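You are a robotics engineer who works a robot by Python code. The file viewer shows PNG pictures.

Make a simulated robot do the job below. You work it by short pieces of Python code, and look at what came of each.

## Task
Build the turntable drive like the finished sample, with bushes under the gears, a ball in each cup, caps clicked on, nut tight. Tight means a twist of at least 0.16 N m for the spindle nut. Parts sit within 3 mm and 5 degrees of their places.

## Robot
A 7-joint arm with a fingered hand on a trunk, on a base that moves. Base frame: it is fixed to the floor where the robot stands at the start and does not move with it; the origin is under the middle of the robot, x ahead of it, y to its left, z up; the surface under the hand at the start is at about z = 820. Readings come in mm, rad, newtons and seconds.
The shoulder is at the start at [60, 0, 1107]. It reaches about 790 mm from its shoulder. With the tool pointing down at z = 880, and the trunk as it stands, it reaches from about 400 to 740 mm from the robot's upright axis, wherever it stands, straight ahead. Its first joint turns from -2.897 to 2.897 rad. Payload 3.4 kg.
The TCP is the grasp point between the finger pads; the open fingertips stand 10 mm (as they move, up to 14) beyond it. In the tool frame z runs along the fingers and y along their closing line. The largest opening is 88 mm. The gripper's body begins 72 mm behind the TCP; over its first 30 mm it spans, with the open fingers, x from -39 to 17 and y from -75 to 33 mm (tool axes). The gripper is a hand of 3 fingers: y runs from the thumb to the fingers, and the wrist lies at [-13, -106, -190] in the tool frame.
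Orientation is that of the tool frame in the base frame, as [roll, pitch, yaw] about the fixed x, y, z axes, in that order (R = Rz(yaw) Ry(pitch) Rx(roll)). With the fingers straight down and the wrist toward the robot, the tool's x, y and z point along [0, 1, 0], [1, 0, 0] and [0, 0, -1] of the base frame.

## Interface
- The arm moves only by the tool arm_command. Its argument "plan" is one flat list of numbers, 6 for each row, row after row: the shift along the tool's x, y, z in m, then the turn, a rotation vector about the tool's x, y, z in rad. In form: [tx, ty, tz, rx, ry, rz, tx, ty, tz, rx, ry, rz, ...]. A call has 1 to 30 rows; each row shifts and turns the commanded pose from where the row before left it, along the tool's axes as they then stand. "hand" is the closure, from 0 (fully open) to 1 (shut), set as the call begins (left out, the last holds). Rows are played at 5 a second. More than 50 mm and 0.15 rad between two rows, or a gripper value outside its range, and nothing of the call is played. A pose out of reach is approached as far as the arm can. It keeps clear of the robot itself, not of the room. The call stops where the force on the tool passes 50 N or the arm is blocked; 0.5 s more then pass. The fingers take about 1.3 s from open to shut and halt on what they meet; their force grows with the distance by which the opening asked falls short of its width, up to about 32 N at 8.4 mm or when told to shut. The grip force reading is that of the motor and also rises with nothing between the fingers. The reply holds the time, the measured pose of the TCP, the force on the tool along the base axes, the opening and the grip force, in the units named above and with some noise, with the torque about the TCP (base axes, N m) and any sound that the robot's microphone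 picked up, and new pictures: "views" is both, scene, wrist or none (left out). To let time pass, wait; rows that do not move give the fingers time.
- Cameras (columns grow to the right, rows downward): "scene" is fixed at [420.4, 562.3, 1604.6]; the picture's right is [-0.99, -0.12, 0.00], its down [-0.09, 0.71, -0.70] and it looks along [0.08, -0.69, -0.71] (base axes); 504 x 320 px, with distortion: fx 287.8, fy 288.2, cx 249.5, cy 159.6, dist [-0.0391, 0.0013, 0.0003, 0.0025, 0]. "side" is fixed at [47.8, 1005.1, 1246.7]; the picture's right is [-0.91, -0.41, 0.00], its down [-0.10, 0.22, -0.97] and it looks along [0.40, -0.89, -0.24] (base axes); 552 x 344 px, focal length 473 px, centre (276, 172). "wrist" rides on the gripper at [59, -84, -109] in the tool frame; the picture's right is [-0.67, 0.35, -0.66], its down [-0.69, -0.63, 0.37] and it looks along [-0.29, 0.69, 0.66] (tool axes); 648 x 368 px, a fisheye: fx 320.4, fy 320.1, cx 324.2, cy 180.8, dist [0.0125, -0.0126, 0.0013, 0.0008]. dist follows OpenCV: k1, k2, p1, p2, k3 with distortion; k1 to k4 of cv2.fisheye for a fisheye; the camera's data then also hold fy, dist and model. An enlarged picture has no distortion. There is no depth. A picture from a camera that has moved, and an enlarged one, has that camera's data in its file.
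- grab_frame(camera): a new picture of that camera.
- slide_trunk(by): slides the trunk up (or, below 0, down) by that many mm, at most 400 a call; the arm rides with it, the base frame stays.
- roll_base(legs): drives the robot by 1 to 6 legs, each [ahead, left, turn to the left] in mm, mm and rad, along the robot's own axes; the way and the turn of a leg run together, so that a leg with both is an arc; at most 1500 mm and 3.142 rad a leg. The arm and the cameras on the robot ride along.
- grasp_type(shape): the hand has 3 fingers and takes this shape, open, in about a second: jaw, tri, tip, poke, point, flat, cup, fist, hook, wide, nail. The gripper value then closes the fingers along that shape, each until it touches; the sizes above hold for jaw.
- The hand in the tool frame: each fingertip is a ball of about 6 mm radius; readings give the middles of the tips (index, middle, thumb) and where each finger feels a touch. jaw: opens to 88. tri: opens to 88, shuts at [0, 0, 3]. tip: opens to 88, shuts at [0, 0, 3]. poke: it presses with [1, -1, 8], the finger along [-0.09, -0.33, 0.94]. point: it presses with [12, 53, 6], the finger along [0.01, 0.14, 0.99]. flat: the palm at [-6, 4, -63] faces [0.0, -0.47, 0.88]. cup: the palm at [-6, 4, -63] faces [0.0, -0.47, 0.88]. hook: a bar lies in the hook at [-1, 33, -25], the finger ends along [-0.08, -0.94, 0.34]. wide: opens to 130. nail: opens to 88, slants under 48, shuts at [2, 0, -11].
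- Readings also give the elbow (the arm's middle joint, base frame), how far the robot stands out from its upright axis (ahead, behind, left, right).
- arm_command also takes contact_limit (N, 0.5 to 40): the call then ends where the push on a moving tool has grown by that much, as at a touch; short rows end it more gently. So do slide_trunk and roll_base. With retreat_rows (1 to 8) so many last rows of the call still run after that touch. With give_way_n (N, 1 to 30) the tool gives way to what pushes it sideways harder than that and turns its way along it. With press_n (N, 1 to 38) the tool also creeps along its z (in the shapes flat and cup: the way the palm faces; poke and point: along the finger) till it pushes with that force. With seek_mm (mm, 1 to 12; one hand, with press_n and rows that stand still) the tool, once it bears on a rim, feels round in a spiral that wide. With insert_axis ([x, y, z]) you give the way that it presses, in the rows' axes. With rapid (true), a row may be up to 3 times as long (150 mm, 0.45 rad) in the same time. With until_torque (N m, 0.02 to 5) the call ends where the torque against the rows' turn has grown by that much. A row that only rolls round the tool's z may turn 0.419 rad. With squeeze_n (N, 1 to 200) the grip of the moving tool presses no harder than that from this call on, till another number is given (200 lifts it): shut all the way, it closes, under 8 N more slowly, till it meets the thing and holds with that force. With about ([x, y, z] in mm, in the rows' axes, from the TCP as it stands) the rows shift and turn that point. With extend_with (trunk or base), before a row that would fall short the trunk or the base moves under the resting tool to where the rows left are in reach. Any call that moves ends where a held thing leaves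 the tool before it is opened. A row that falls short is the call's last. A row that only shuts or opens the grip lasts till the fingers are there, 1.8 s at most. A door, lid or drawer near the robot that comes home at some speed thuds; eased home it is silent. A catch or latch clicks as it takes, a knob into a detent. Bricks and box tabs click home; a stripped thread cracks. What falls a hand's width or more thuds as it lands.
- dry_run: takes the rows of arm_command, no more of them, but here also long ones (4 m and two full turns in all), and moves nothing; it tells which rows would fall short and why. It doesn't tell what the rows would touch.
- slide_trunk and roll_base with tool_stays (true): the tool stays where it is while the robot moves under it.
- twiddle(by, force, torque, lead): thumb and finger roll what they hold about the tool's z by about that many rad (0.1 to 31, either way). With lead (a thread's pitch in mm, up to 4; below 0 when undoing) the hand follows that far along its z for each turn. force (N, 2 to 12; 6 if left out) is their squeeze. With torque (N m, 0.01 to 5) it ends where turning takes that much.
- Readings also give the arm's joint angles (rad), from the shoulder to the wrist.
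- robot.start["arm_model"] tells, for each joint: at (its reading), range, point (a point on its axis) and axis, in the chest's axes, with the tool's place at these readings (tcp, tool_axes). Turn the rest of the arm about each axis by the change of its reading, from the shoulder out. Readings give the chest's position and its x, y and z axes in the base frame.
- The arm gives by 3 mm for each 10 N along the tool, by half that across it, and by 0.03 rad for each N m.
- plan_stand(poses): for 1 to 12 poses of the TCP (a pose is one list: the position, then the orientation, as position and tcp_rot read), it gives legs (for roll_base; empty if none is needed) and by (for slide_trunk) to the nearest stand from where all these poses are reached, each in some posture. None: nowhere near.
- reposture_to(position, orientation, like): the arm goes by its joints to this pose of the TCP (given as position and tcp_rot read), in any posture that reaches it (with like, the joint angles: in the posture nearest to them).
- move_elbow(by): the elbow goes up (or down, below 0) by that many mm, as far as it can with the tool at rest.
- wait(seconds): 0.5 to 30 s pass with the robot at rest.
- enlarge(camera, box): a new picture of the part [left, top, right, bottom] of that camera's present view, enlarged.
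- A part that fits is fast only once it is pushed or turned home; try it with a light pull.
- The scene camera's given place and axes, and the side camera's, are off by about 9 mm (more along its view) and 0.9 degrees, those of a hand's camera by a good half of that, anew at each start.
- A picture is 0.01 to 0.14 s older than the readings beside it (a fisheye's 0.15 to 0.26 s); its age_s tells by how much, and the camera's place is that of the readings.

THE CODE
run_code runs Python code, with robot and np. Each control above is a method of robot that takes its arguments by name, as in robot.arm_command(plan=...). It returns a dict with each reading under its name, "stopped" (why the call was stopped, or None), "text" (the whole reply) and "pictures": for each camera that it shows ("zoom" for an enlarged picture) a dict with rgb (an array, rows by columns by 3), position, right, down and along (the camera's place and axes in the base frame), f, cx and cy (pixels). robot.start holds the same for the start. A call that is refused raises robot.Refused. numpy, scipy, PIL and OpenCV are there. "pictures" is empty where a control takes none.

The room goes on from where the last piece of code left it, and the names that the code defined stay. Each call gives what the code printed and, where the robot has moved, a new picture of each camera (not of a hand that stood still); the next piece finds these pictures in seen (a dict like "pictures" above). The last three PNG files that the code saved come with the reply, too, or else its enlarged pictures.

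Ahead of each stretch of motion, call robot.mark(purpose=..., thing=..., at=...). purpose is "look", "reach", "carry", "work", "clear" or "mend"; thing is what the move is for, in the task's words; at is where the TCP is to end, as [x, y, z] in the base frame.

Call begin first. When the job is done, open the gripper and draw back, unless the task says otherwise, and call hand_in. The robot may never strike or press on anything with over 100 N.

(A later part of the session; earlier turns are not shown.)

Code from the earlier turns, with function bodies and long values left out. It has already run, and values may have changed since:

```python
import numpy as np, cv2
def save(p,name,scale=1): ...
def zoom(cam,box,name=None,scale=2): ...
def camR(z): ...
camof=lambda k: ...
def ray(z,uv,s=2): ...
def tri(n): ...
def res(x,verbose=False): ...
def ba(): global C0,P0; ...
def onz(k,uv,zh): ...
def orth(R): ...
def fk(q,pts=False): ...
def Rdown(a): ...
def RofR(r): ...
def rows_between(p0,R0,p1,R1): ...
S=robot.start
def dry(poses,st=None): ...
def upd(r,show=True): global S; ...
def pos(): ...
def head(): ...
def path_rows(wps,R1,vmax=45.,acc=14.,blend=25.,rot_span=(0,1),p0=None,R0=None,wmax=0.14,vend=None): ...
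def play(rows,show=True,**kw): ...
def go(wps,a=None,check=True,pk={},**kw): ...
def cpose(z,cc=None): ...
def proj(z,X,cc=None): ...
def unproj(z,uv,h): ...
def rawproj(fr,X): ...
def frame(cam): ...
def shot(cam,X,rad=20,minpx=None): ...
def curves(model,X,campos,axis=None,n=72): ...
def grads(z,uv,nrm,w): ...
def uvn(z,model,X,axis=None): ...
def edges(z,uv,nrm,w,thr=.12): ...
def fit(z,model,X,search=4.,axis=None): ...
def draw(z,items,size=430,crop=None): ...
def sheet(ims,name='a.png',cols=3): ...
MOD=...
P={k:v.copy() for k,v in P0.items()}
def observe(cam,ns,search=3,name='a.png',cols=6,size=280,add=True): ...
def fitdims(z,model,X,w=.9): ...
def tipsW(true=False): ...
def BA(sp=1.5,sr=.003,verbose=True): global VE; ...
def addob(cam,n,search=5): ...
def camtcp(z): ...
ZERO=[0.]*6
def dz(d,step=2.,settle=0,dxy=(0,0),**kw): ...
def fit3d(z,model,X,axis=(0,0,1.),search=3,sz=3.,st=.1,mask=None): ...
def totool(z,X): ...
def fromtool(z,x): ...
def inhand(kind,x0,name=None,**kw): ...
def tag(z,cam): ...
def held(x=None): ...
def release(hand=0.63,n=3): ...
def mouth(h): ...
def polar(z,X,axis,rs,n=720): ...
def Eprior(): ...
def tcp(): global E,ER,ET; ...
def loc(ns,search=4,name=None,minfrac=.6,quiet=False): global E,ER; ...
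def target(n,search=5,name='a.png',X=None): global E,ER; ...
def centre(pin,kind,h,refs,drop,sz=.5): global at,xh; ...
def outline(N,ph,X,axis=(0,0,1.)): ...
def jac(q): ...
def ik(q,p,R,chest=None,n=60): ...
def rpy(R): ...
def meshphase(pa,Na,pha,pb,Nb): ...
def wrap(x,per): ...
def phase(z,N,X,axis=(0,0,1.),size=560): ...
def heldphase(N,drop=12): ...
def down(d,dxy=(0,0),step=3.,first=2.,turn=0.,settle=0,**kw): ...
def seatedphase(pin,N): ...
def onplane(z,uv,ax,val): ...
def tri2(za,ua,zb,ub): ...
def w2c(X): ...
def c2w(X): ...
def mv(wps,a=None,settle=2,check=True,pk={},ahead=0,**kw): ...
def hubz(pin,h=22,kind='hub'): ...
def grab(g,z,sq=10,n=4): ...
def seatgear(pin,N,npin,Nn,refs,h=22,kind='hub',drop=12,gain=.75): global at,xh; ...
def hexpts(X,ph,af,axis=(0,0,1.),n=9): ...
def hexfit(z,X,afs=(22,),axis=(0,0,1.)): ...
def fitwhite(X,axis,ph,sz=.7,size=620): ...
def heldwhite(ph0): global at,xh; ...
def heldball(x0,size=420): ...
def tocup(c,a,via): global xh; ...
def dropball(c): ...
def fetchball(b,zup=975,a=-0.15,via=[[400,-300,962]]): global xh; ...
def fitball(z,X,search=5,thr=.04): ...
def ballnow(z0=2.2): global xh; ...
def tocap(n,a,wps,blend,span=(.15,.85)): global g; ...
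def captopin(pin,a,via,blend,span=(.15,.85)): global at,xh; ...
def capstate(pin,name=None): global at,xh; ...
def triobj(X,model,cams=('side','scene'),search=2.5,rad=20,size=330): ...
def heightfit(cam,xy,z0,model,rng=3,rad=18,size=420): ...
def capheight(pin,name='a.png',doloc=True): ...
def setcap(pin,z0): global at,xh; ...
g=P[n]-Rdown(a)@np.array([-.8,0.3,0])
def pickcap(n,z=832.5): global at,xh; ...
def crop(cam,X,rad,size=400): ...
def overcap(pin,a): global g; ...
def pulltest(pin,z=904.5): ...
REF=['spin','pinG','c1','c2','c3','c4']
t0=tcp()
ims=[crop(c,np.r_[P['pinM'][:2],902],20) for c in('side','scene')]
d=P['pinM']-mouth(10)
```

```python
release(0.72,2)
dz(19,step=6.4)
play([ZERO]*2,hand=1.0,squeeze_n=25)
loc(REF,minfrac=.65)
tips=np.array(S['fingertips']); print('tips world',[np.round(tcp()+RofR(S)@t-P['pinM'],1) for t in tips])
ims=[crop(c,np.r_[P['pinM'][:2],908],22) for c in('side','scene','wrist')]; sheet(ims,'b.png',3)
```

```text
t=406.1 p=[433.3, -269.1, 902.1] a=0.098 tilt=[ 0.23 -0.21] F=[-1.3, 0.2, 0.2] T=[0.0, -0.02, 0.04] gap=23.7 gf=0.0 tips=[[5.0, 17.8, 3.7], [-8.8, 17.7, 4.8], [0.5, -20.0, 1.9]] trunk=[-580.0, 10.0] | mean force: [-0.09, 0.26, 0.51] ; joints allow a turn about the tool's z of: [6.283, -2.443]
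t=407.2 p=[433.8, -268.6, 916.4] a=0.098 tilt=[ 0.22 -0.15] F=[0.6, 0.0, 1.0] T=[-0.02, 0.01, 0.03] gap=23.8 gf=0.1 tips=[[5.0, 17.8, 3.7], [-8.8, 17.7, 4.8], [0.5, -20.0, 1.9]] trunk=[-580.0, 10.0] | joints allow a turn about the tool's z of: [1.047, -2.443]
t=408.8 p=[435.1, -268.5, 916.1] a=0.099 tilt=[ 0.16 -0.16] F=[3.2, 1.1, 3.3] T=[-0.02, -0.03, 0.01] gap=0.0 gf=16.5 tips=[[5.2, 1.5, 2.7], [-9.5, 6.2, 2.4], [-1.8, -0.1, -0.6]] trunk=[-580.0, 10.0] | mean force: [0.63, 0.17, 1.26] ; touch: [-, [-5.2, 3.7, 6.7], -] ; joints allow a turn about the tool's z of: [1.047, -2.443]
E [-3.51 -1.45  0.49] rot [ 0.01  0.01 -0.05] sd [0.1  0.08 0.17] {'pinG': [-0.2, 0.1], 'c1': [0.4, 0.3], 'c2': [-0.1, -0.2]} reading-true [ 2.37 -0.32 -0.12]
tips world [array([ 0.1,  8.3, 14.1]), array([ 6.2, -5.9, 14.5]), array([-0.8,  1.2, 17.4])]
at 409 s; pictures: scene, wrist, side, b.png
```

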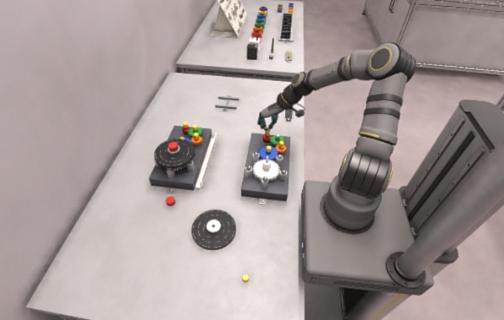

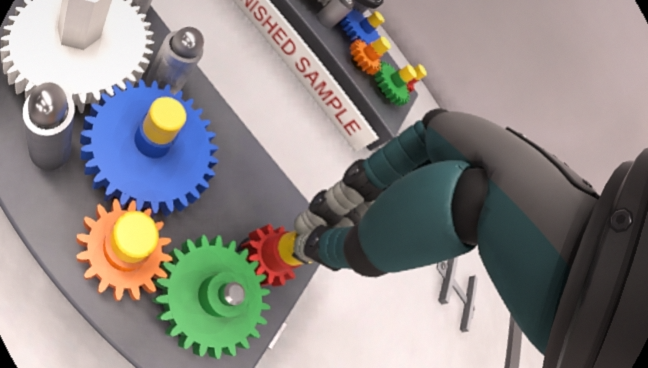

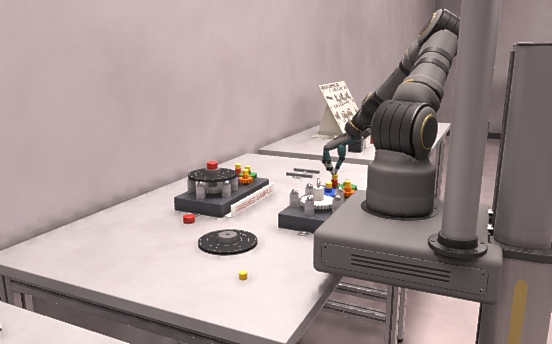

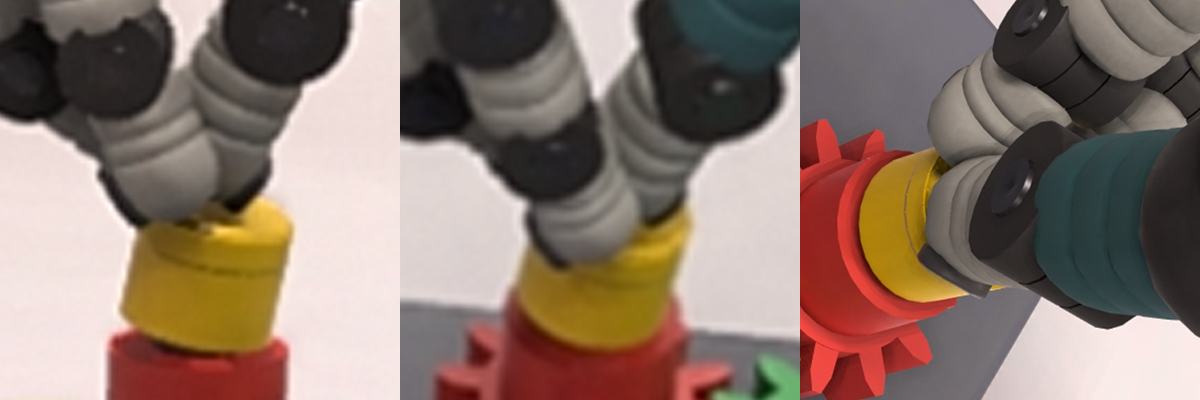

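```python
robot.mark(purpose='mend',thing='cap',at=[float(P['pinM'][0]),float(P['pinM'][1]),932])
dz(16,step=5.4)
upd(robot.grasp_type(shape='poke'))
loc(REF,minfrac=.65)
tips=np.array(S['fingertips']); print('tips world',[np.round(tcp()+RofR(S)@t-P['pinM'],1) for t in tips])
ims=[crop(c,np.r_[P['pinM'][:2],912],26) for c in('side','scene','wrist')]; sheet(ims,'b.png',3)
capheight('pinM','c.png',doloc=False)
```

```text
t=410.0 p=[433.7, -269.4, 930.8] a=0.099 tilt=[ 0.16 -0.16] F=[-0.5, -0.6, 0.8] T=[0.0, -0.01, 0.01] gap=0.0 gf=25.2 tips=[[4.7, -3.6, 1.1], [-10.1, 4.5, 2.4], [-3.7, 3.3, -0.6]] trunk=[-580.0, 10.0] | joints allow a turn about the tool's z of: [0.873, -2.443]
t=411.6 p=[433.7, -269.3, 930.6] a=0.099 tilt=[ 0.16 -0.16] F=[0.3, -0.1, 0.9] T=[0.02, 0.01, -0.04] gap=0.0 gf=0.1 tips=[[1.1, 6.6, 4.4], [-7.9, -2.4, -35.6], [9.9, 1.2, -33.2]] trunk=[-580.0, 10.0] | 
E [-1.13 -0.51 -0.49] rot [ 0.    0.   -0.03] sd [0.1  0.09 0.18] {'pinG': [-0.2, 0.1], 'c1': [0.2, 0.2], 'c2': [-0.1, -0.1]} reading-true [ 1.07 -0.09  0.11]
tips world [array([ 5.5,  3.7, 26.7]), array([-2.7, -6.1, 66.7]), array([-0.9, 12. , 64.3])]
pinM cap top [np.float64(907.6), np.float64(907.2), np.float64(907.3)]
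at 412 s; pictures: scene, wrist, side, b.png, c.png
```

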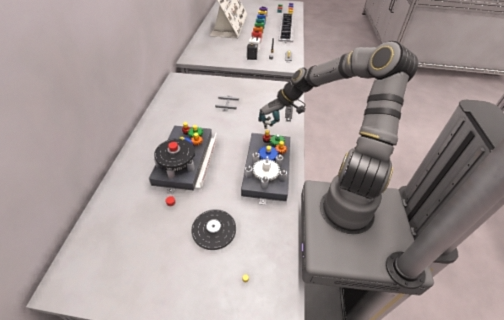

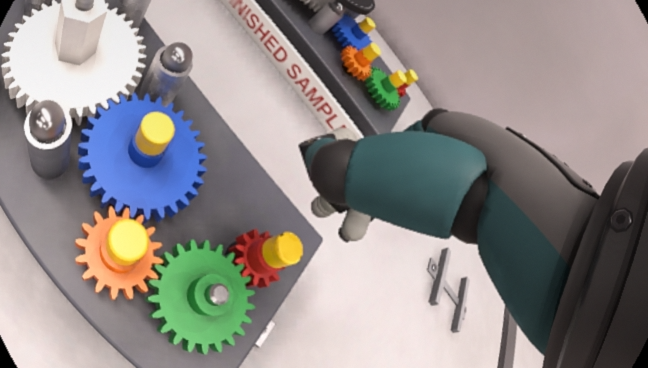

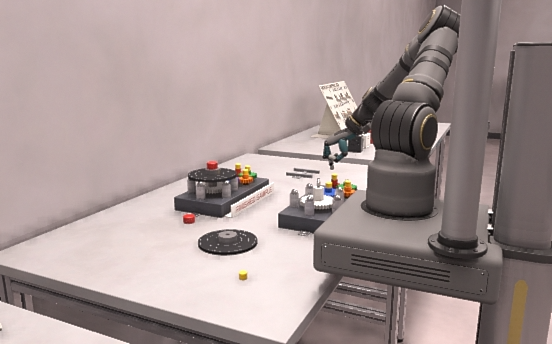

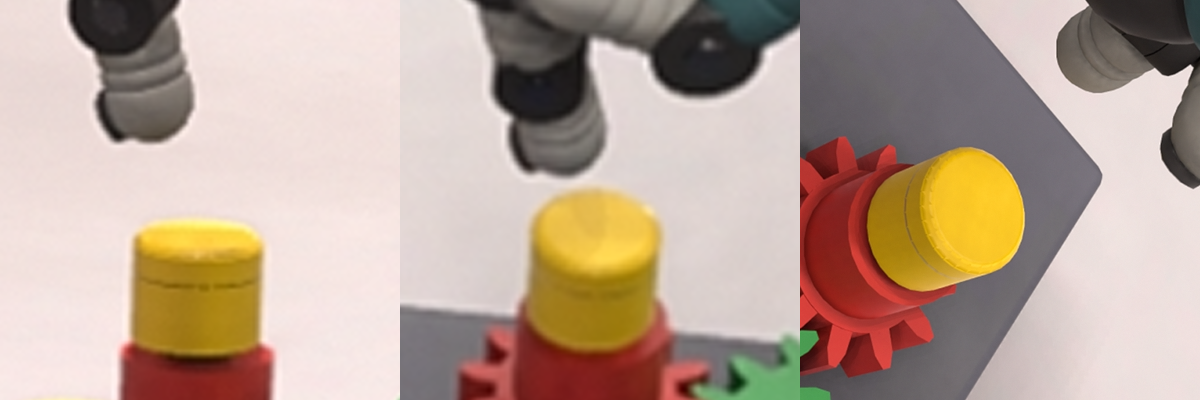

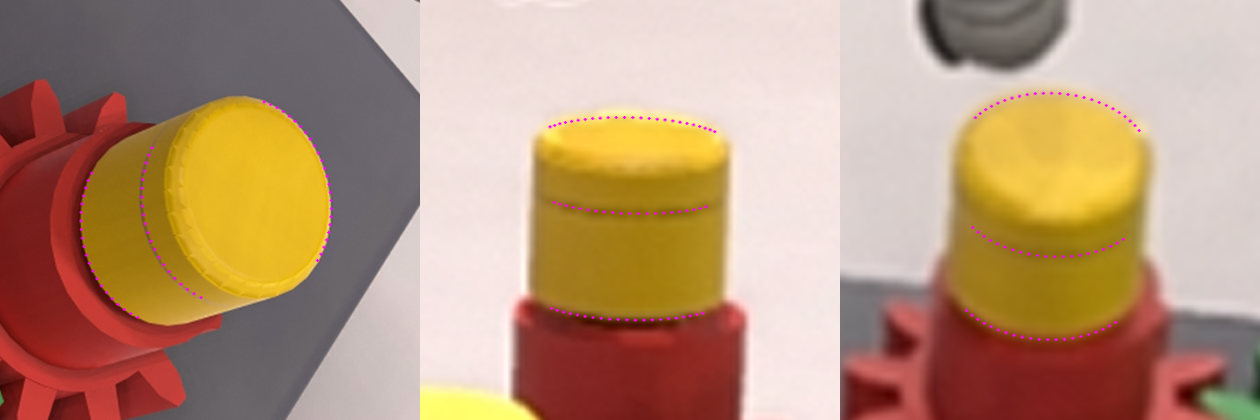

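```python
robot.mark(purpose='work',thing='cap',at=[float(P['pinM'][0]-6),float(P['pinM'][1]-2),915])
tp=np.array([1.1,7.2,4.4]); d=P['pinM']-(tcp()+RofR(S)@tp)
R=RofR(S)
rows=[list(R.T@np.array([d[0]*.5,d[1]*.5,-3.5])/1000)+[0,0,0]]*2+[[0,0,.002,0,0,0]]*9
play(rows,contact_limit=20)
ims=[crop(c,np.r_[P['pinM'][:2],908],22) for c in('side','scene')]; sheet(ims,'b.png',2)
capheight('pinM','c.png')
```

```text
t=414.4 p=[428.7, -272.7, 913.3] a=0.100 tilt=[ 0.44 -0.01] F=[1.8, 2.4, 18.5] T=[0.14, 0.01, -0.03] gap=0.0 gf=0.1 tips=[[1.4, -3.0, 0.6], [-7.9, -2.5, -40.8], [5.0, -2.8, -33.9]] trunk=[-580.0, 10.0] | touch: [[4.4, -0.7, 7.8], -, -] ; joints allow a turn about the tool's z of: [1.222, -2.443]
pinM cap top [np.float64(906.3), np.float64(906.5), np.float64(905.8)]
at 414 s; pictures: scene, wrist, side, b.png, c.png
```

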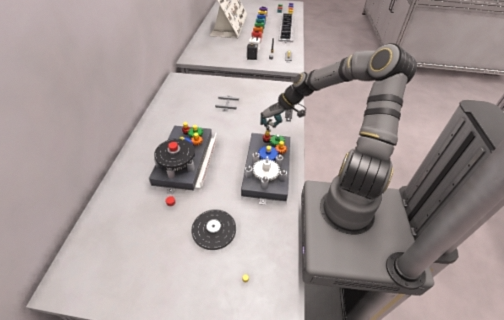

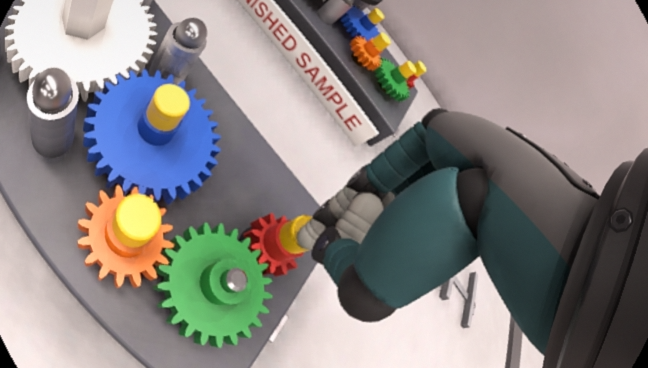

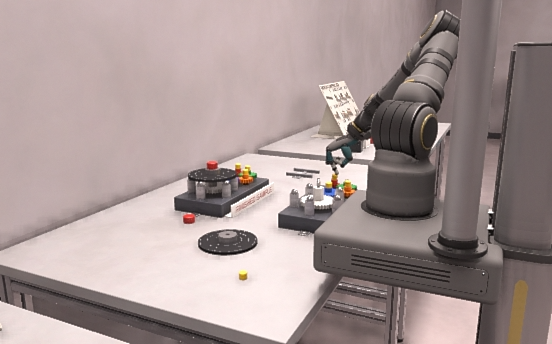

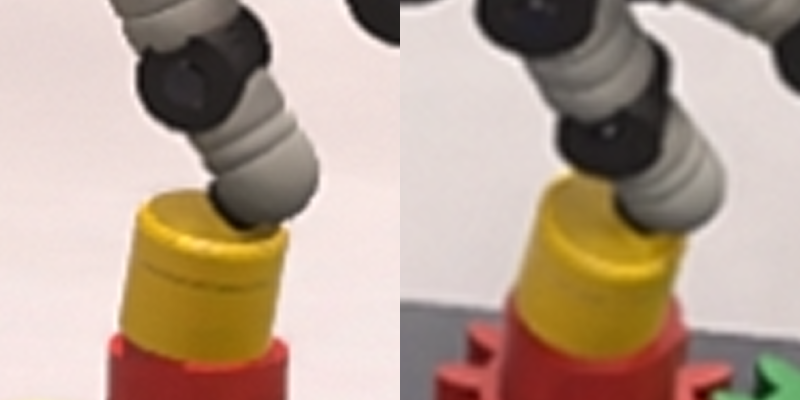

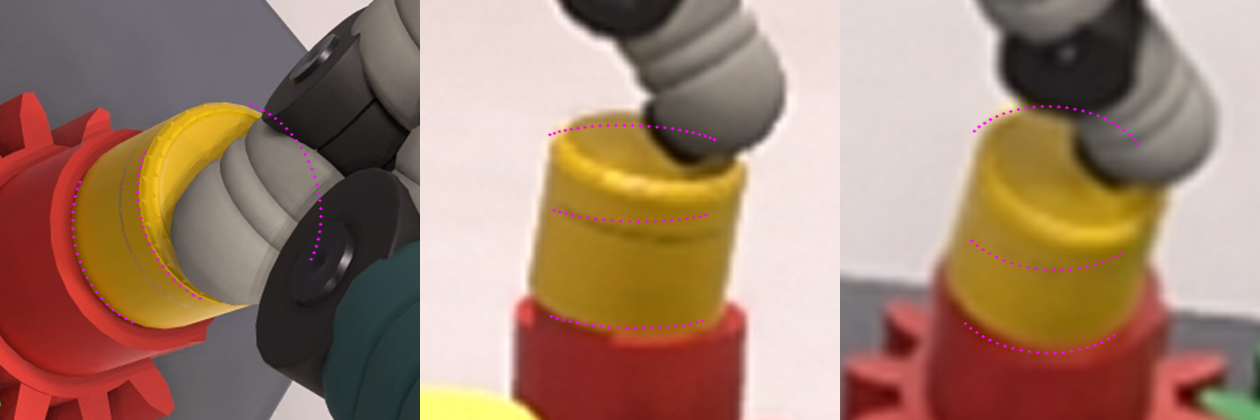

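```python
robot.mark(purpose='mend',thing='cap',at=[float(P['pinM'][0]),float(P['pinM'][1]),920])
R=RofR(S); tp=np.array([1.5,.5,8]); d=P['pinM']-(tcp()+R@tp); print(d)
rows=[[0,0,-.004,0,0,0]]*2+[list(R.T@np.array([d[0]*.3,d[1]*.3,3])/1000)+[0,0,0],list(R.T@np.array([d[0]*.6,d[1]*.6,0])/1000)+[0,0,0]]+[ZERO]*2
play(rows)
loc(REF,minfrac=.65)
tips=np.array(S['fingertips']); print('tip world',np.round(tcp()+RofR(S)@tips[0]-P['pinM'],1), 'press point',tcp()+RofR(S)@tp-P['pinM'])
ims=[crop(c,np.r_[P['pinM'][:2],908],22) for c in('side','scene','wrist')]; sheet(ims,'b.png',3)
```

```text
[ 4.79 -0.77 -6.18]
t=416.0 p=[431.6, -273.1, 917.7] a=0.100 tilt=[ 0.23 -0.21] F=[0.8, 0.0, 1.5] T=[0.03, -0.02, 0.0] gap=0.0 gf=0.1 tips=[[1.0, 4.5, 2.9], [-7.9, -2.5, -40.8], [5.0, -2.8, -33.9]] trunk=[-580.0, 10.0] | mean force: [0.36, -0.12, 1.59] ; touch: [[3.7, 5.3, 9.8], -, -] ; joints allow a turn about the tool's z of: [1.047, -2.443]
E [-0.31 -0.96  0.58] rot [ 0.01 -0.02 -0.04] sd [0.1  0.08 0.18] {'pinG': [-0.4, 0.0], 'c1': [0.7, -0.1], 'c2': [-0.1, 0.1]} reading-true [0.23 0.21 0.31]
tip world [ 2.1 -0.7 15.1] press point [-1.87 -0.66  9.99]
at 417 s; pictures: scene, wrist, side, b.png
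```

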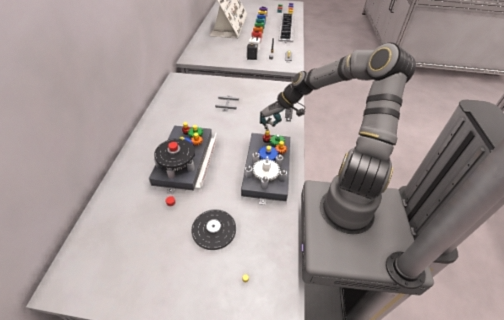

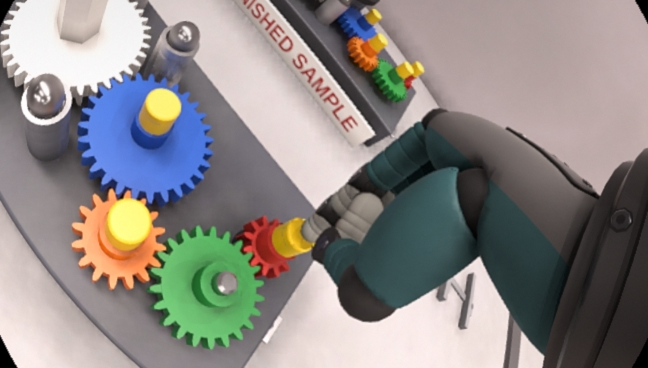

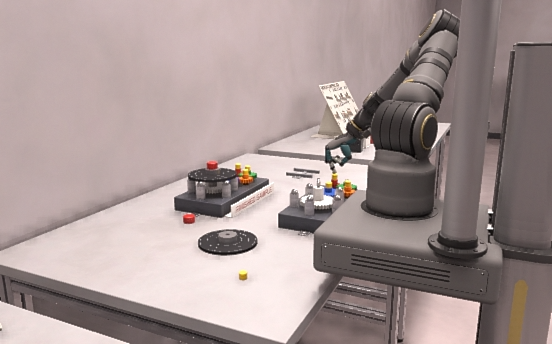

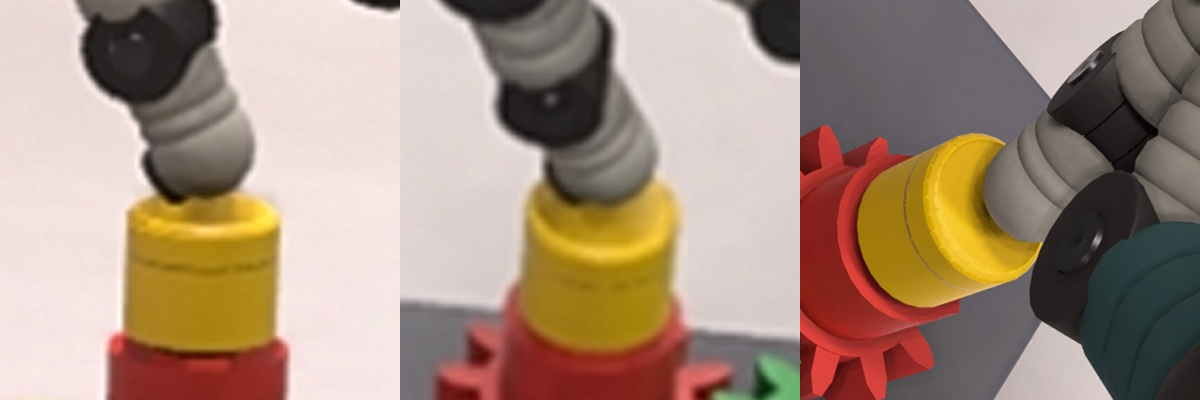

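```python
robot.mark(purpose='work',thing='cap',at=[float(P['pinM'][0]),float(P['pinM'][1]-2),913])
R=RofR(S)
rows=[list(R.T@np.array([.3,-1.,-1.5])/1000)+[0,0,0]]*2+[list(R.T@np.array([.7,-.1,-1.5])/1000)+[0,0,0]]*4+[ZERO]*2
play(rows,contact_limit=20)
loc(REF,minfrac=.65,quiet=True)
print(S['text'].split('touch')[1][:40] if 'touch' in S['text'] else '', tcp()-P['pinM'])
ims=[crop(c,np.r_[P['pinM'][:2],908],22) for c in('side','scene')]; sheet(ims,'b.png',2)
capheight('pinM','c.png',doloc=False)
```

```text
t=418.7 p=[432.4, -275.5, 913.6] a=0.098 tilt=[ 0.15 -0.04] F=[-3.7, 3.1, 13.4] T=[0.11, 0.02, 0.03] gap=0.0 gf=0.0 tips=[[3.1, -4.1, 1.2], [-7.9, -2.5, -40.8], [5.0, -2.8, -33.9]] trunk=[-580.0, 10.0] | mean force: [-1.74, 2.32, 12.79] ; touch: [[4.0, -1.2, 7.2], -, -] ; joints allow a turn about the tool's z of: [1.047, -2.443] ; heard: snap
: [[4.0, -1.2, 7.2], -, -]
joint angles: [-0.56 -3.87 13.66]
pinM cap top [np.float64(905.6), np.float64(905.3), np.float64(905.5)]
at 419 s; pictures: scene, wrist, side, b.png, c.png
```

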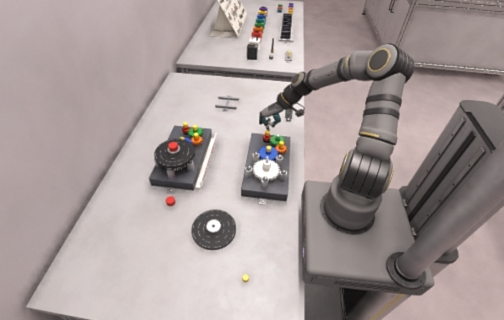

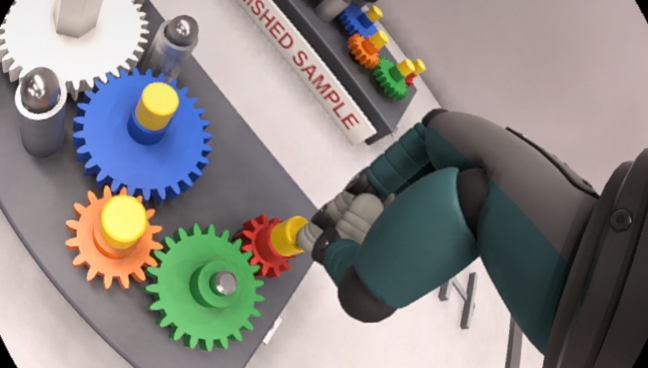

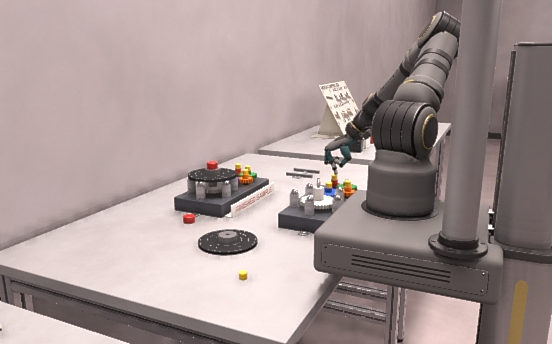

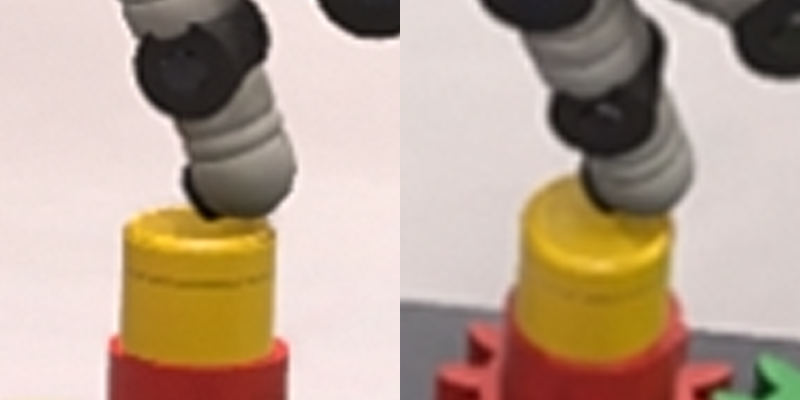

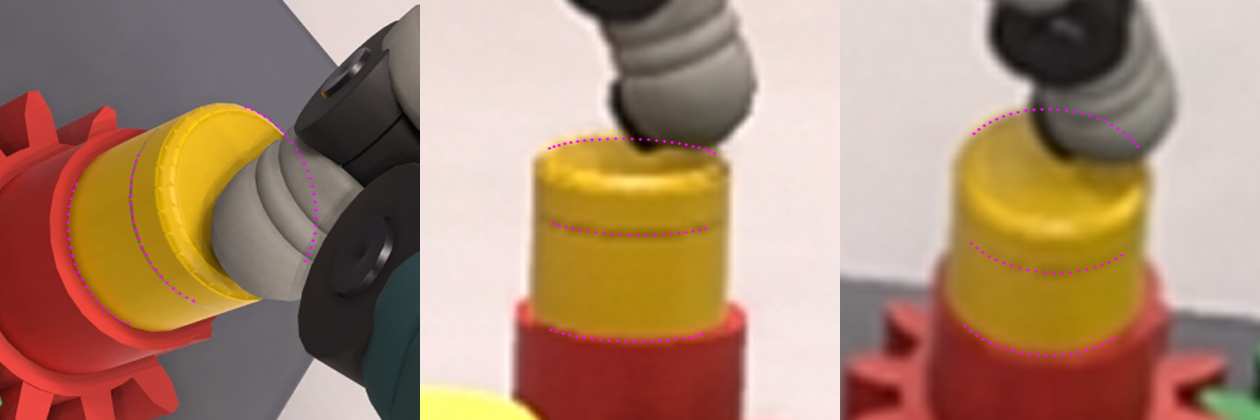

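```python
robot.mark(purpose='reach',thing='cap',at=[float(P['pinO'][0]-2),float(P['pinO'][1]-3.4),918])
g=P['pinO']+[-2,-3.4,0]; t0=tcp()
mv([[t0[0],t0[1],940],[g[0],g[1],940],[g[0],g[1],928]],a=0.1,pk=dict(blend=[14,10],acc=8),ahead=16)
loc(['spin','c1','c2','c3','c4'],minfrac=.65); print('tcp-g',tcp()-g)
ims=[]
for p in('pinM','pinO','pinB'): ims+=capheight(p,None,doloc=False)[:2]
sheet(ims,'c.png',3)
```

```text
t=420.7 p=[376.7, -217.8, 923.4] a=0.097 tilt=[-0.26 -0.03] F=[-0.2, -0.7, -0.6] T=[-0.02, 0.01, 0.01] gap=0.0 gf=0.0 tips=[[1.7, 0.2, 3.1], [-7.9, -2.5, -40.8], [5.0, -2.8, -33.9]] trunk=[-580.0, 10.0] | mean force: [0.34, 0.3, -0.22] ; joints allow a turn about the tool's z of: [6.283, -2.793]
E [-0.1  -0.52  0.01] rot [-0.02 -0.03  0.02] sd [0.17 0.12 0.22] {'c1': [0.4, -0.6], 'c2': [-0.3, 0.0], 'c4': [-0.0, 0.4]} reading-true [ 0.22  0.67 -0.07]
tcp-g [ 1.04 -0.52 24.08]
pinM cap top [np.float64(906.4), np.float64(906.0), np.float64(906.3)]
pinO cap top [np.float64(907.6), np.float64(907.5), np.float64(907.8)]
pinB cap top [np.float64(906.0), np.float64(906.2), np.float64(906.7)]
at 421 s; pictures: scene, wrist, side, c.png
```

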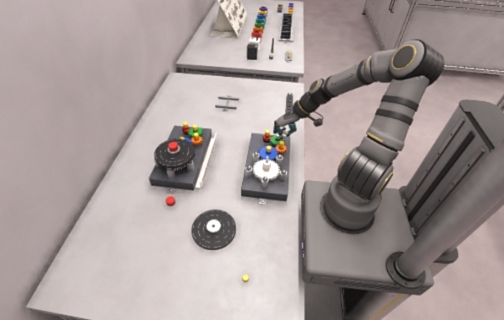

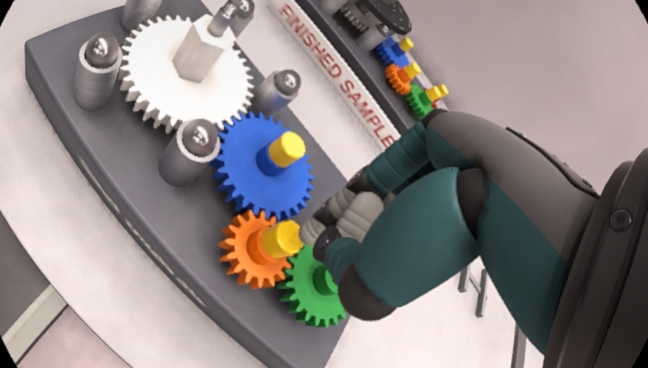

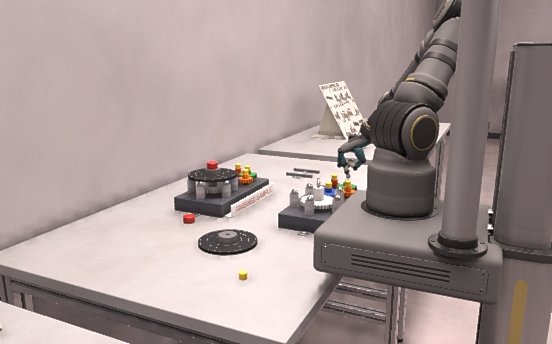

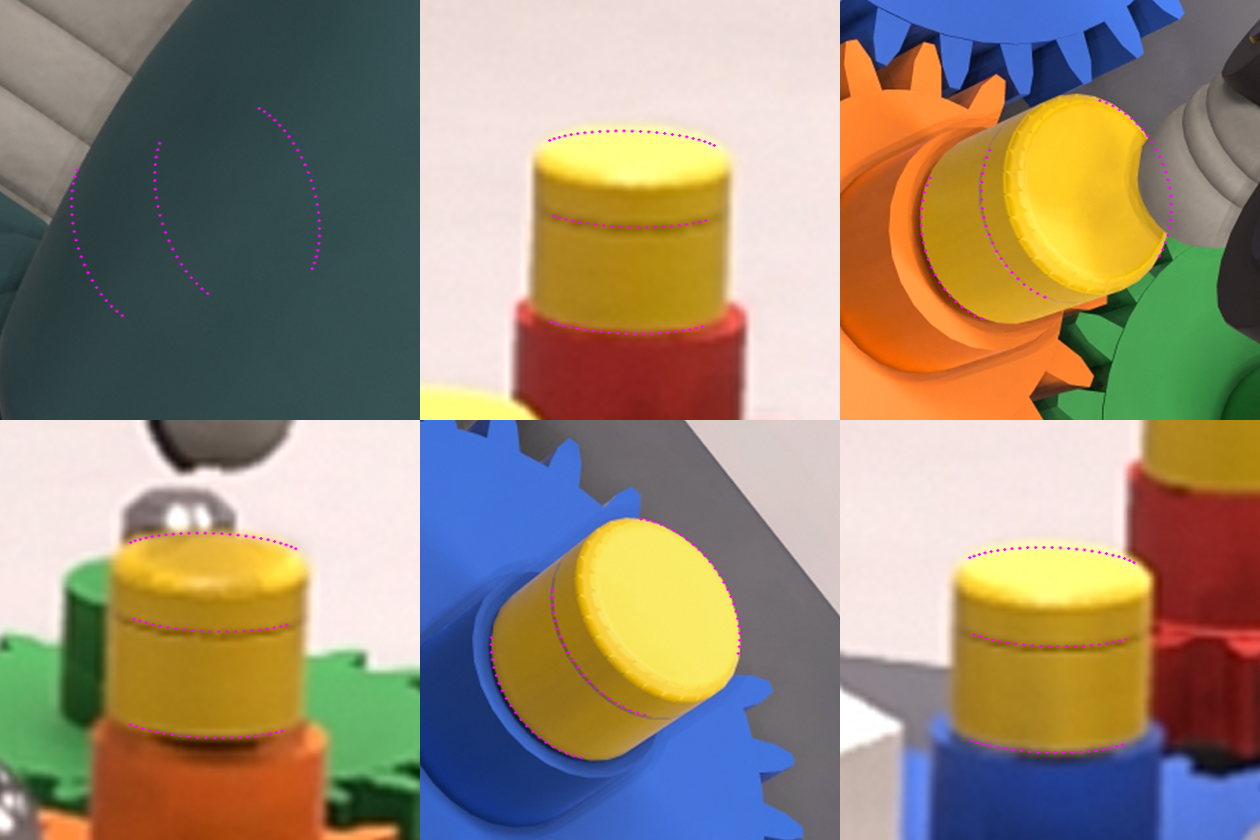

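```python
robot.mark(purpose='work',thing='cap',at=[float(P['pinO'][0]),float(P['pinO'][1]-4),913])
R=RofR(S)
rows=[[0,0,.003,0,0,0]]*2+[list(R.T@np.array([.3,0,-1.6])/1000)+[0,0,0]]*6+[ZERO]*2
play(rows,contact_limit=20)
loc(['spin','c1','c2','c3','c4'],minfrac=.65,quiet=True)
print(tcp()-P['pinO'])
capheight('pinO','c.png',doloc=False)
```

```text
t=423.1 p=[380.0, -219.5, 916.4] a=0.097 tilt=[-0.26 -0.03] F=[-1.5, -0.4, 3.9] T=[0.01, -0.01, 0.01] gap=0.0 gf=0.0 tips=[[1.4, 0.9, 1.9], [-7.9, -2.5, -40.8], [5.0, -2.8, -33.9]] trunk=[-581.0, 9.0] | mean force: [4.97, 0.01, 21.11] ; touch: [[4.4, 3.4, 8.6], -, -] ; joints allow a turn about the tool's z of: [6.283, -2.793] ; stopped in row 10: the force on the tool changed by as much as was asked; the commanded pose now lies on the row's line, as far along as the tool got
STOPPED stopped in row 10: the force on the tool changed by as much as was asked; the commanded pose now lies on the row's line, as far along as the tool got
[ 2.28 -4.64 16.91]
pinO cap top [np.float64(907.8), np.float64(907.4), np.float64(907.4)]
at 423 s; pictures: scene, wrist, side, c.png
```

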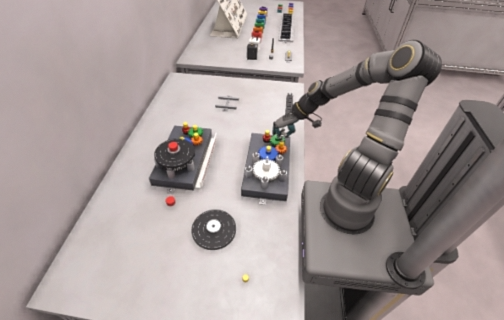

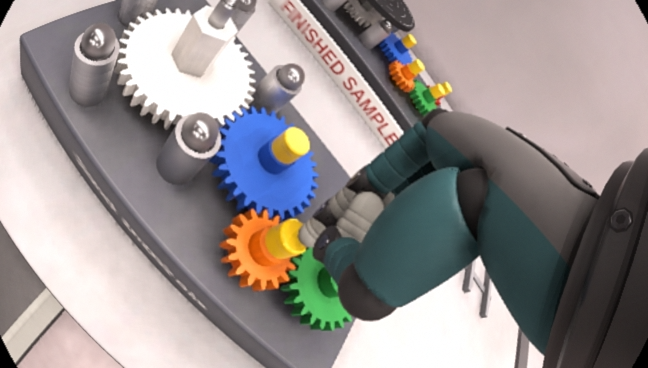

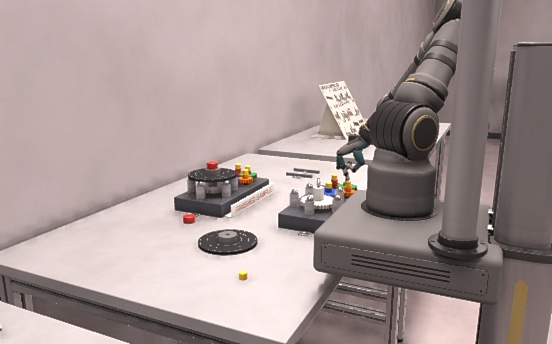

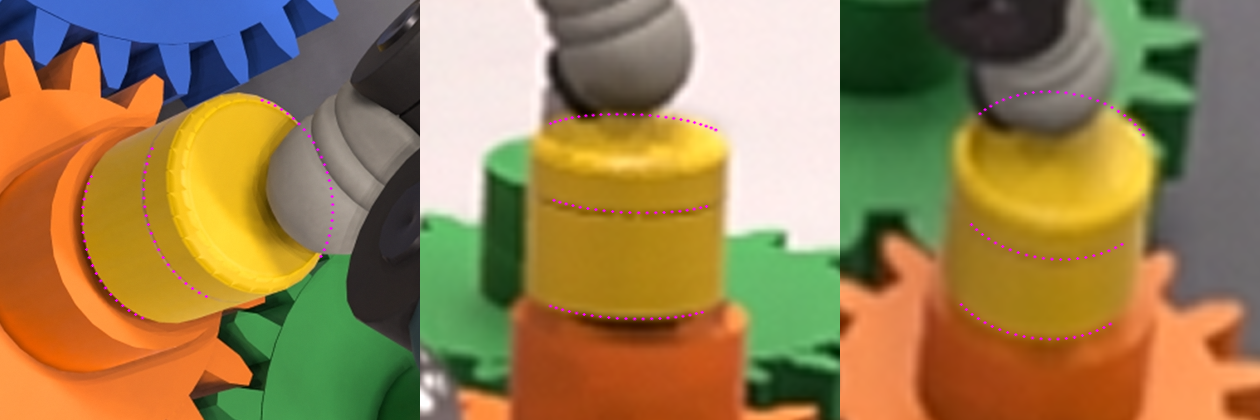

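```python
robot.mark(purpose='reach',thing='cap',at=[float(P['pinO'][0]),float(P['pinO'][1]),906])
a=0.1; g=P['pinO']-Rdown(a)@np.array([-1.2,0.5,0]); t0=tcp()
mv([[t0[0],t0[1],924],[g[0],g[1],931]],a=a,settle=0,pk=dict(blend=4,acc=7))
upd(robot.grasp_type(shape='jaw'))
play([ZERO]*2+[[0,0,.003,0,0,0]]*3+[ZERO]*2,hand=0.67)
REF=['spin','pinG','c1','c2','c3','c4']
loc(REF,minfrac=.65); print('tcp-g',tcp()-g)
z=shot('wrist',w2c(np.r_[P['pinO'][:2],907.4]),24); X,ax,inf=fit3d(z,MOD['cap'],w2c(np.r_[P['pinO'][:2],907.4]),sz=.3)
print(c2w(X)-P['pinO'],np.degrees(ax[:2]),inf['frac'],inf['rms']); sheet([draw(z,[(MOD['cap'],X,ax)],size=520,crop=(X,22))],'a.png',1)
```

```text
t=424.3 p=[377.8, -214.6, 929.6] a=0.099 tilt=[0.31 0.09] F=[-0.1, -0.2, -0.6] T=[-0.01, 0.01, 0.01] gap=0.0 gf=0.0 tips=[[1.2, 1.0, 2.9], [-7.9, -2.5, -40.8], [5.0, -2.8, -33.9]] trunk=[-581.0, 9.0] | joints allow a turn about the tool's z of: [6.283, -2.793]
t=425.2 p=[377.8, -214.7, 929.5] a=0.099 tilt=[0.31 0.09] F=[0.7, 0.2, -0.2] T=[-0.01, -0.02, 0.0] gap=79.6 gf=0.0 tips=[[5.3, 48.5, 2.7], [-8.8, 45.6, 2.0], [0.1, -47.0, 2.2]] trunk=[-581.0, 9.0] | 
t=427.8 p=[376.9, -213.1, 921.6] a=0.099 tilt=[0.31 0.09] F=[-0.8, 0.2, 0.0] T=[0.02, 0.0, 0.0] gap=29.6 gf=0.0 tips=[[5.4, 21.7, 3.1], [-8.8, 20.0, 2.4], [-0.7, -21.4, 1.8]] trunk=[-581.0, 9.0] | mean force: [0.0, 0.29, 0.01] ; joints allow a turn about the tool's z of: [6.283, -2.793]
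E [-0.89 -0.44 -0.58] rot [-0.02 -0.01 -0.04] sd [0.15 0.1  0.19] {'spin': [-0.4, -0.3], 'c1': [0.4, 0.2], 'c2': [-0.4, -0.3], 'c3': [0.4, 0.3], 'c4': [0.0, 0.2]} reading-true [-0.4   0.13  0.29]
tcp-g [ 0.48  0.18 21.91]
[0.16 0.05 7.98] [-0.15 -0.59] 0.7657657657657657 0.02409403304903432
at 428 s; pictures: scene, wrist, side, a.png
```

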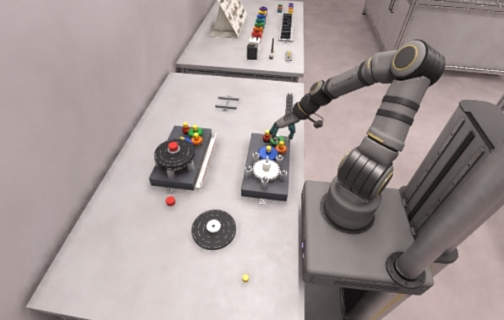

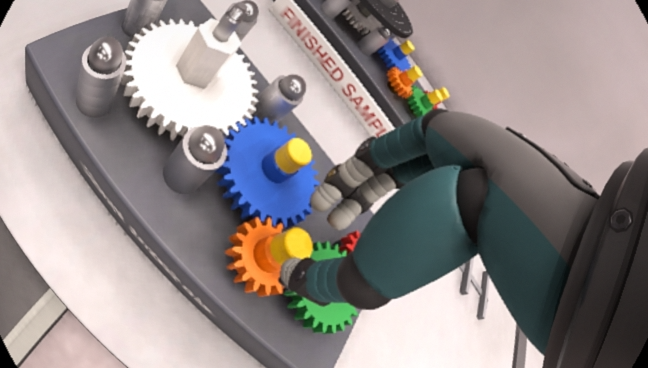

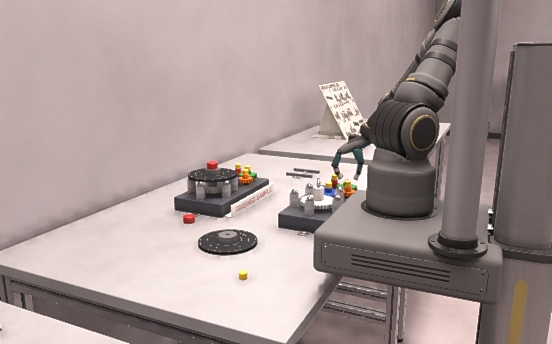

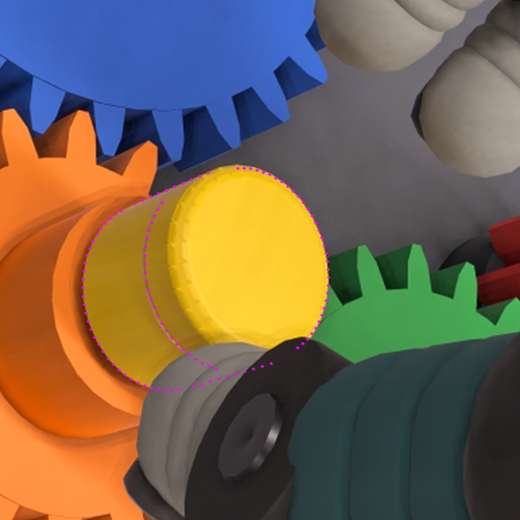

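```python
t0=tcp(); d=(g-t0)[:2]*.8
dz(903.8-t0[2],step=4.5,dxy=d)
play([ZERO]*4,hand=1.0,squeeze_n=17)
robot.mark(purpose='work',thing='cap',at=[float(P['pinO'][0]),float(P['pinO'][1]),907])
play([[0,0,-.001,0,0,0]]*6+[ZERO]*2,contact_limit=13)
capheight('pinO','c.png')
```

```text
t=429.0 p=[377.2, -212.8, 903.3] a=0.099 tilt=[0.31 0.09] F=[-0.5, 0.8, -0.1] T=[0.03, 0.01, -0.02] gap=29.6 gf=0.0 tips=[[5.4, 21.7, 3.1], [-8.8, 20.0, 2.4], [-0.7, -21.4, 1.8]] trunk=[-581.0, 9.0] | joints allow a turn about the tool's z of: [6.283, -2.793]
t=430.5 p=[377.4, -212.8, 903.3] a=0.099 tilt=[0.31 0.09] F=[-0.9, 0.8, -0.2] T=[-0.04, 0.0, 0.0] gap=9.8 gf=17.3 tips=[[5.2, 9.1, 3.2], [-9.1, 9.5, 2.7], [-0.1, -11.0, 1.9]] trunk=[-581.0, 9.0] | mean force: [0.16, 0.32, 0.16] ; touch: [[2.7, 7.0, 2.7], [-7.0, 7.2, 2.8], [-0.2, -7.1, 1.1]] ; joints allow a turn about the tool's z of: [6.283, -2.793]
t=432.3 p=[376.4, -214.1, 908.8] a=0.099 tilt=[0.31 0.09] F=[-0.8, -0.1, 0.4] T=[-0.01, -0.01, -0.02] gap=8.8 gf=17.1 tips=[[5.2, 9.1, 3.2], [-9.1, 9.5, 2.7], [-0.1, -11.0, 1.9]] trunk=[-581.0, 9.0] | mean force: [-0.51, 0.23, -0.13] ; touch: [[4.0, 6.9, 2.9], [-6.1, 7.1, 2.9], [0.6, -8.4, 1.9]] ; joints allow a turn about the tool's z of: [6.283, -2.793] ; heard: pop
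pinO cap top [np.float64(909.0), np.float64(904.6), np.float64(904.1)]
at 432 s; pictures: scene, wrist, side, c.png
```

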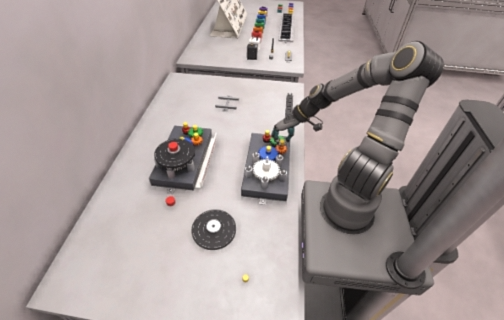

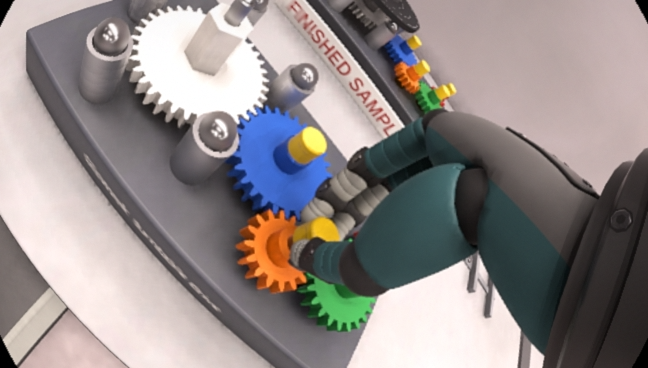

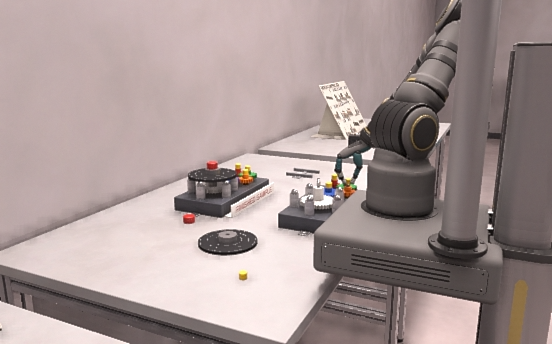

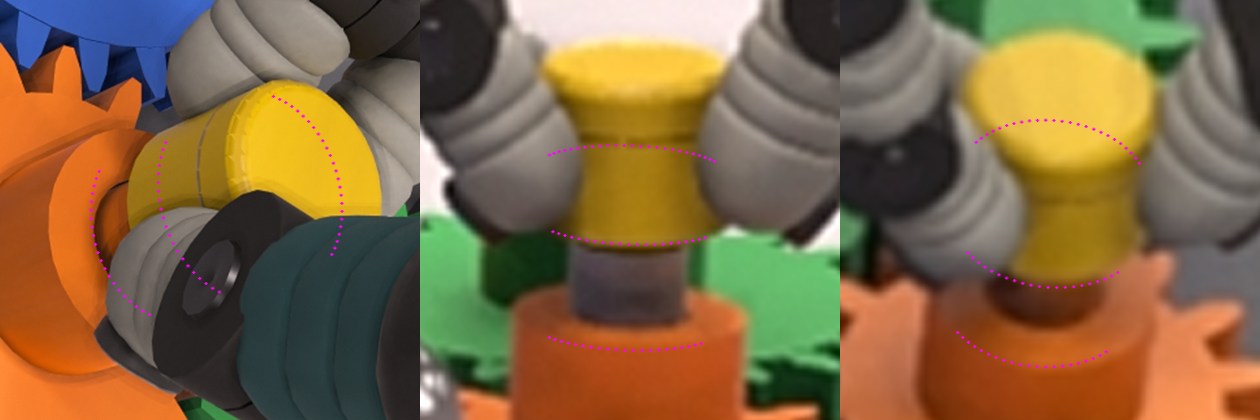

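```python
robot.mark(purpose='mend',thing='cap',at=[float(P['pinO'][0]),float(P['pinO'][1]),903])
dz(6,step=3,settle=2,squeeze_n=10,hand=1.0)
loc(REF,minfrac=.65); xh,at,im=inhand('cap',[-1.2,.5,-4.0],sz=.3,name='a.png'); print('mouth - pin',mouth(14.2)-P['pinO'])
```

```text
t=433.6 p=[377.0, -212.9, 916.6] a=0.099 tilt=[0.31 0.09] F=[-0.4, 0.2, -0.8] T=[0.02, 0.01, -0.01] gap=8.8 gf=10.3 tips=[[5.7, 9.3, 4.0], [-8.6, 8.8, 3.0], [-0.2, -11.6, 1.8]] trunk=[-581.0, 9.0] | mean force: [-0.22, -0.08, -0.06] ; touch: [[2.3, 6.7, 3.3], [-7.4, 7.1, 2.1], [0.3, -8.1, 2.2]] ; joints allow a turn about the tool's z of: [6.283, -2.793]
E [0.2 0.3 0.3] rot [0.   0.01 0.  ] sd [0.14 0.1  0.2 ] {'c1': [-0.3, -0.1], 'c2': [0.1, 0.2], 'c3': [0.1, 0.1], 'c4': [0.0, -0.1]} reading-true [0.36 0.46 1.05]
in hand [-1.86  0.5  -4.09] tilt(deg, tool x,y) [ 0.43 -0.55] frac 0.57 rms 0.023
mouth - pin [ 0.08 -0.68  6.05]
at 434 s; pictures: scene, wrist, side, a.png
```

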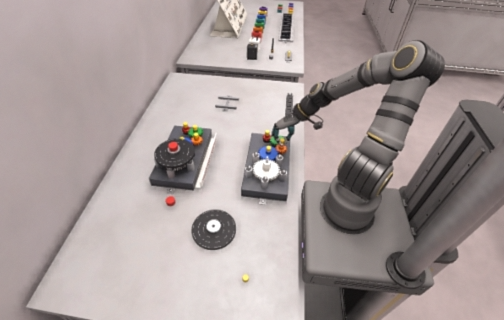

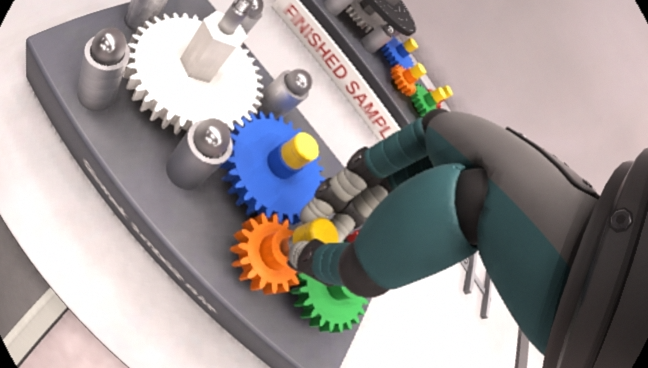

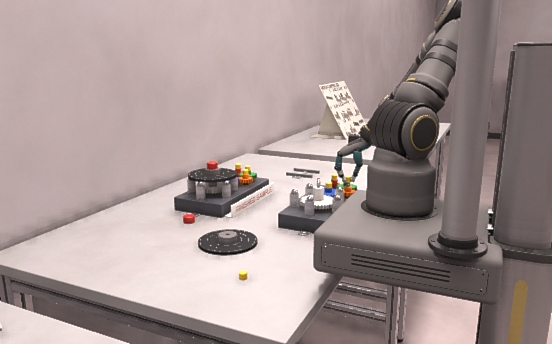

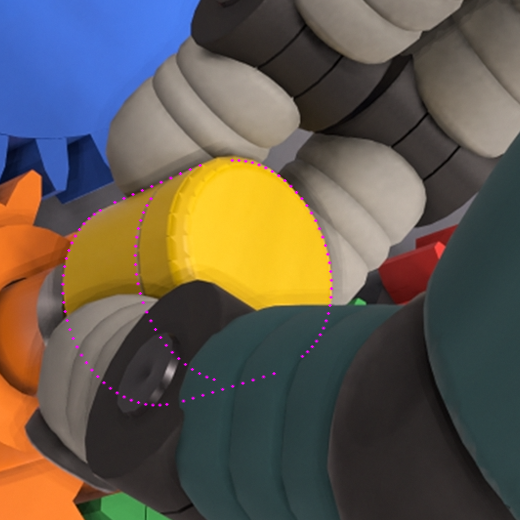

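```python
d=P['pinO']-mouth(10)
down(9.3,d[:2]*.85,first=3,step=2.2)
play([ZERO]*2,hand=0.77)
play([ZERO]*2,hand=1.0,squeeze_n=16)
loc(REF,minfrac=.65,quiet=True); print(tcp()-P['pinO'])
capheight('pinO','c.png',doloc=False)
```

```text
t=435.0 p=[375.7, -212.7, 906.0] a=0.099 tilt=[0.31 0.09] F=[1.0, -1.1, 0.4] T=[0.02, 0.01, 0.01] gap=8.8 gf=10.1 tips=[[5.7, 9.3, 4.0], [-8.1, 10.1, 3.3], [-0.2, -11.6, 1.8]] trunk=[-581.0, 9.0] | touch: [[2.5, 5.8, 3.0], [-7.1, 7.6, 3.2], [-0.1, -8.7, 2.3]] ; joints allow a turn about the tool's z of: [6.283, -2.793]
t=436.3 p=[375.8, -212.7, 905.9] a=0.099 tilt=[0.31 0.09] F=[-0.1, -0.3, -0.2] T=[0.0, -0.01, 0.0] gap=20.3 gf=0.1 tips=[[6.0, 16.2, 3.8], [-10.3, 16.3, 3.0], [-0.3, -17.3, 2.3]] trunk=[-581.0, 9.0] | mean force: [-0.05, -0.09, -0.11] ; joints allow a turn about the tool's z of: [6.283, -2.793]
t=437.5 p=[375.6, -212.5, 905.9] a=0.099 tilt=[0.31 0.09] F=[0.2, -0.2, -0.3] T=[-0.01, -0.02, 0.01] gap=10.0 gf=12.0 tips=[[5.2, 10.7, 3.5], [-9.5, 10.7, 3.5], [-0.3, -12.0, 1.0]] trunk=[-581.0, 9.0] | mean force: [-0.06, 0.28, 0.19] ; touch: [[3.2, 7.2, 3.3], [-6.9, 8.3, 3.4], [0.8, -7.5, 2.0]] ; joints allow a turn about the tool's z of: [6.283, -2.793]
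[-1.13  2.17  6.6 ]
pinO cap top [np.float64(908.0), np.float64(908.2), np.float64(908.2)]
at 438 s; pictures: scene, wrist, side, c.png
```

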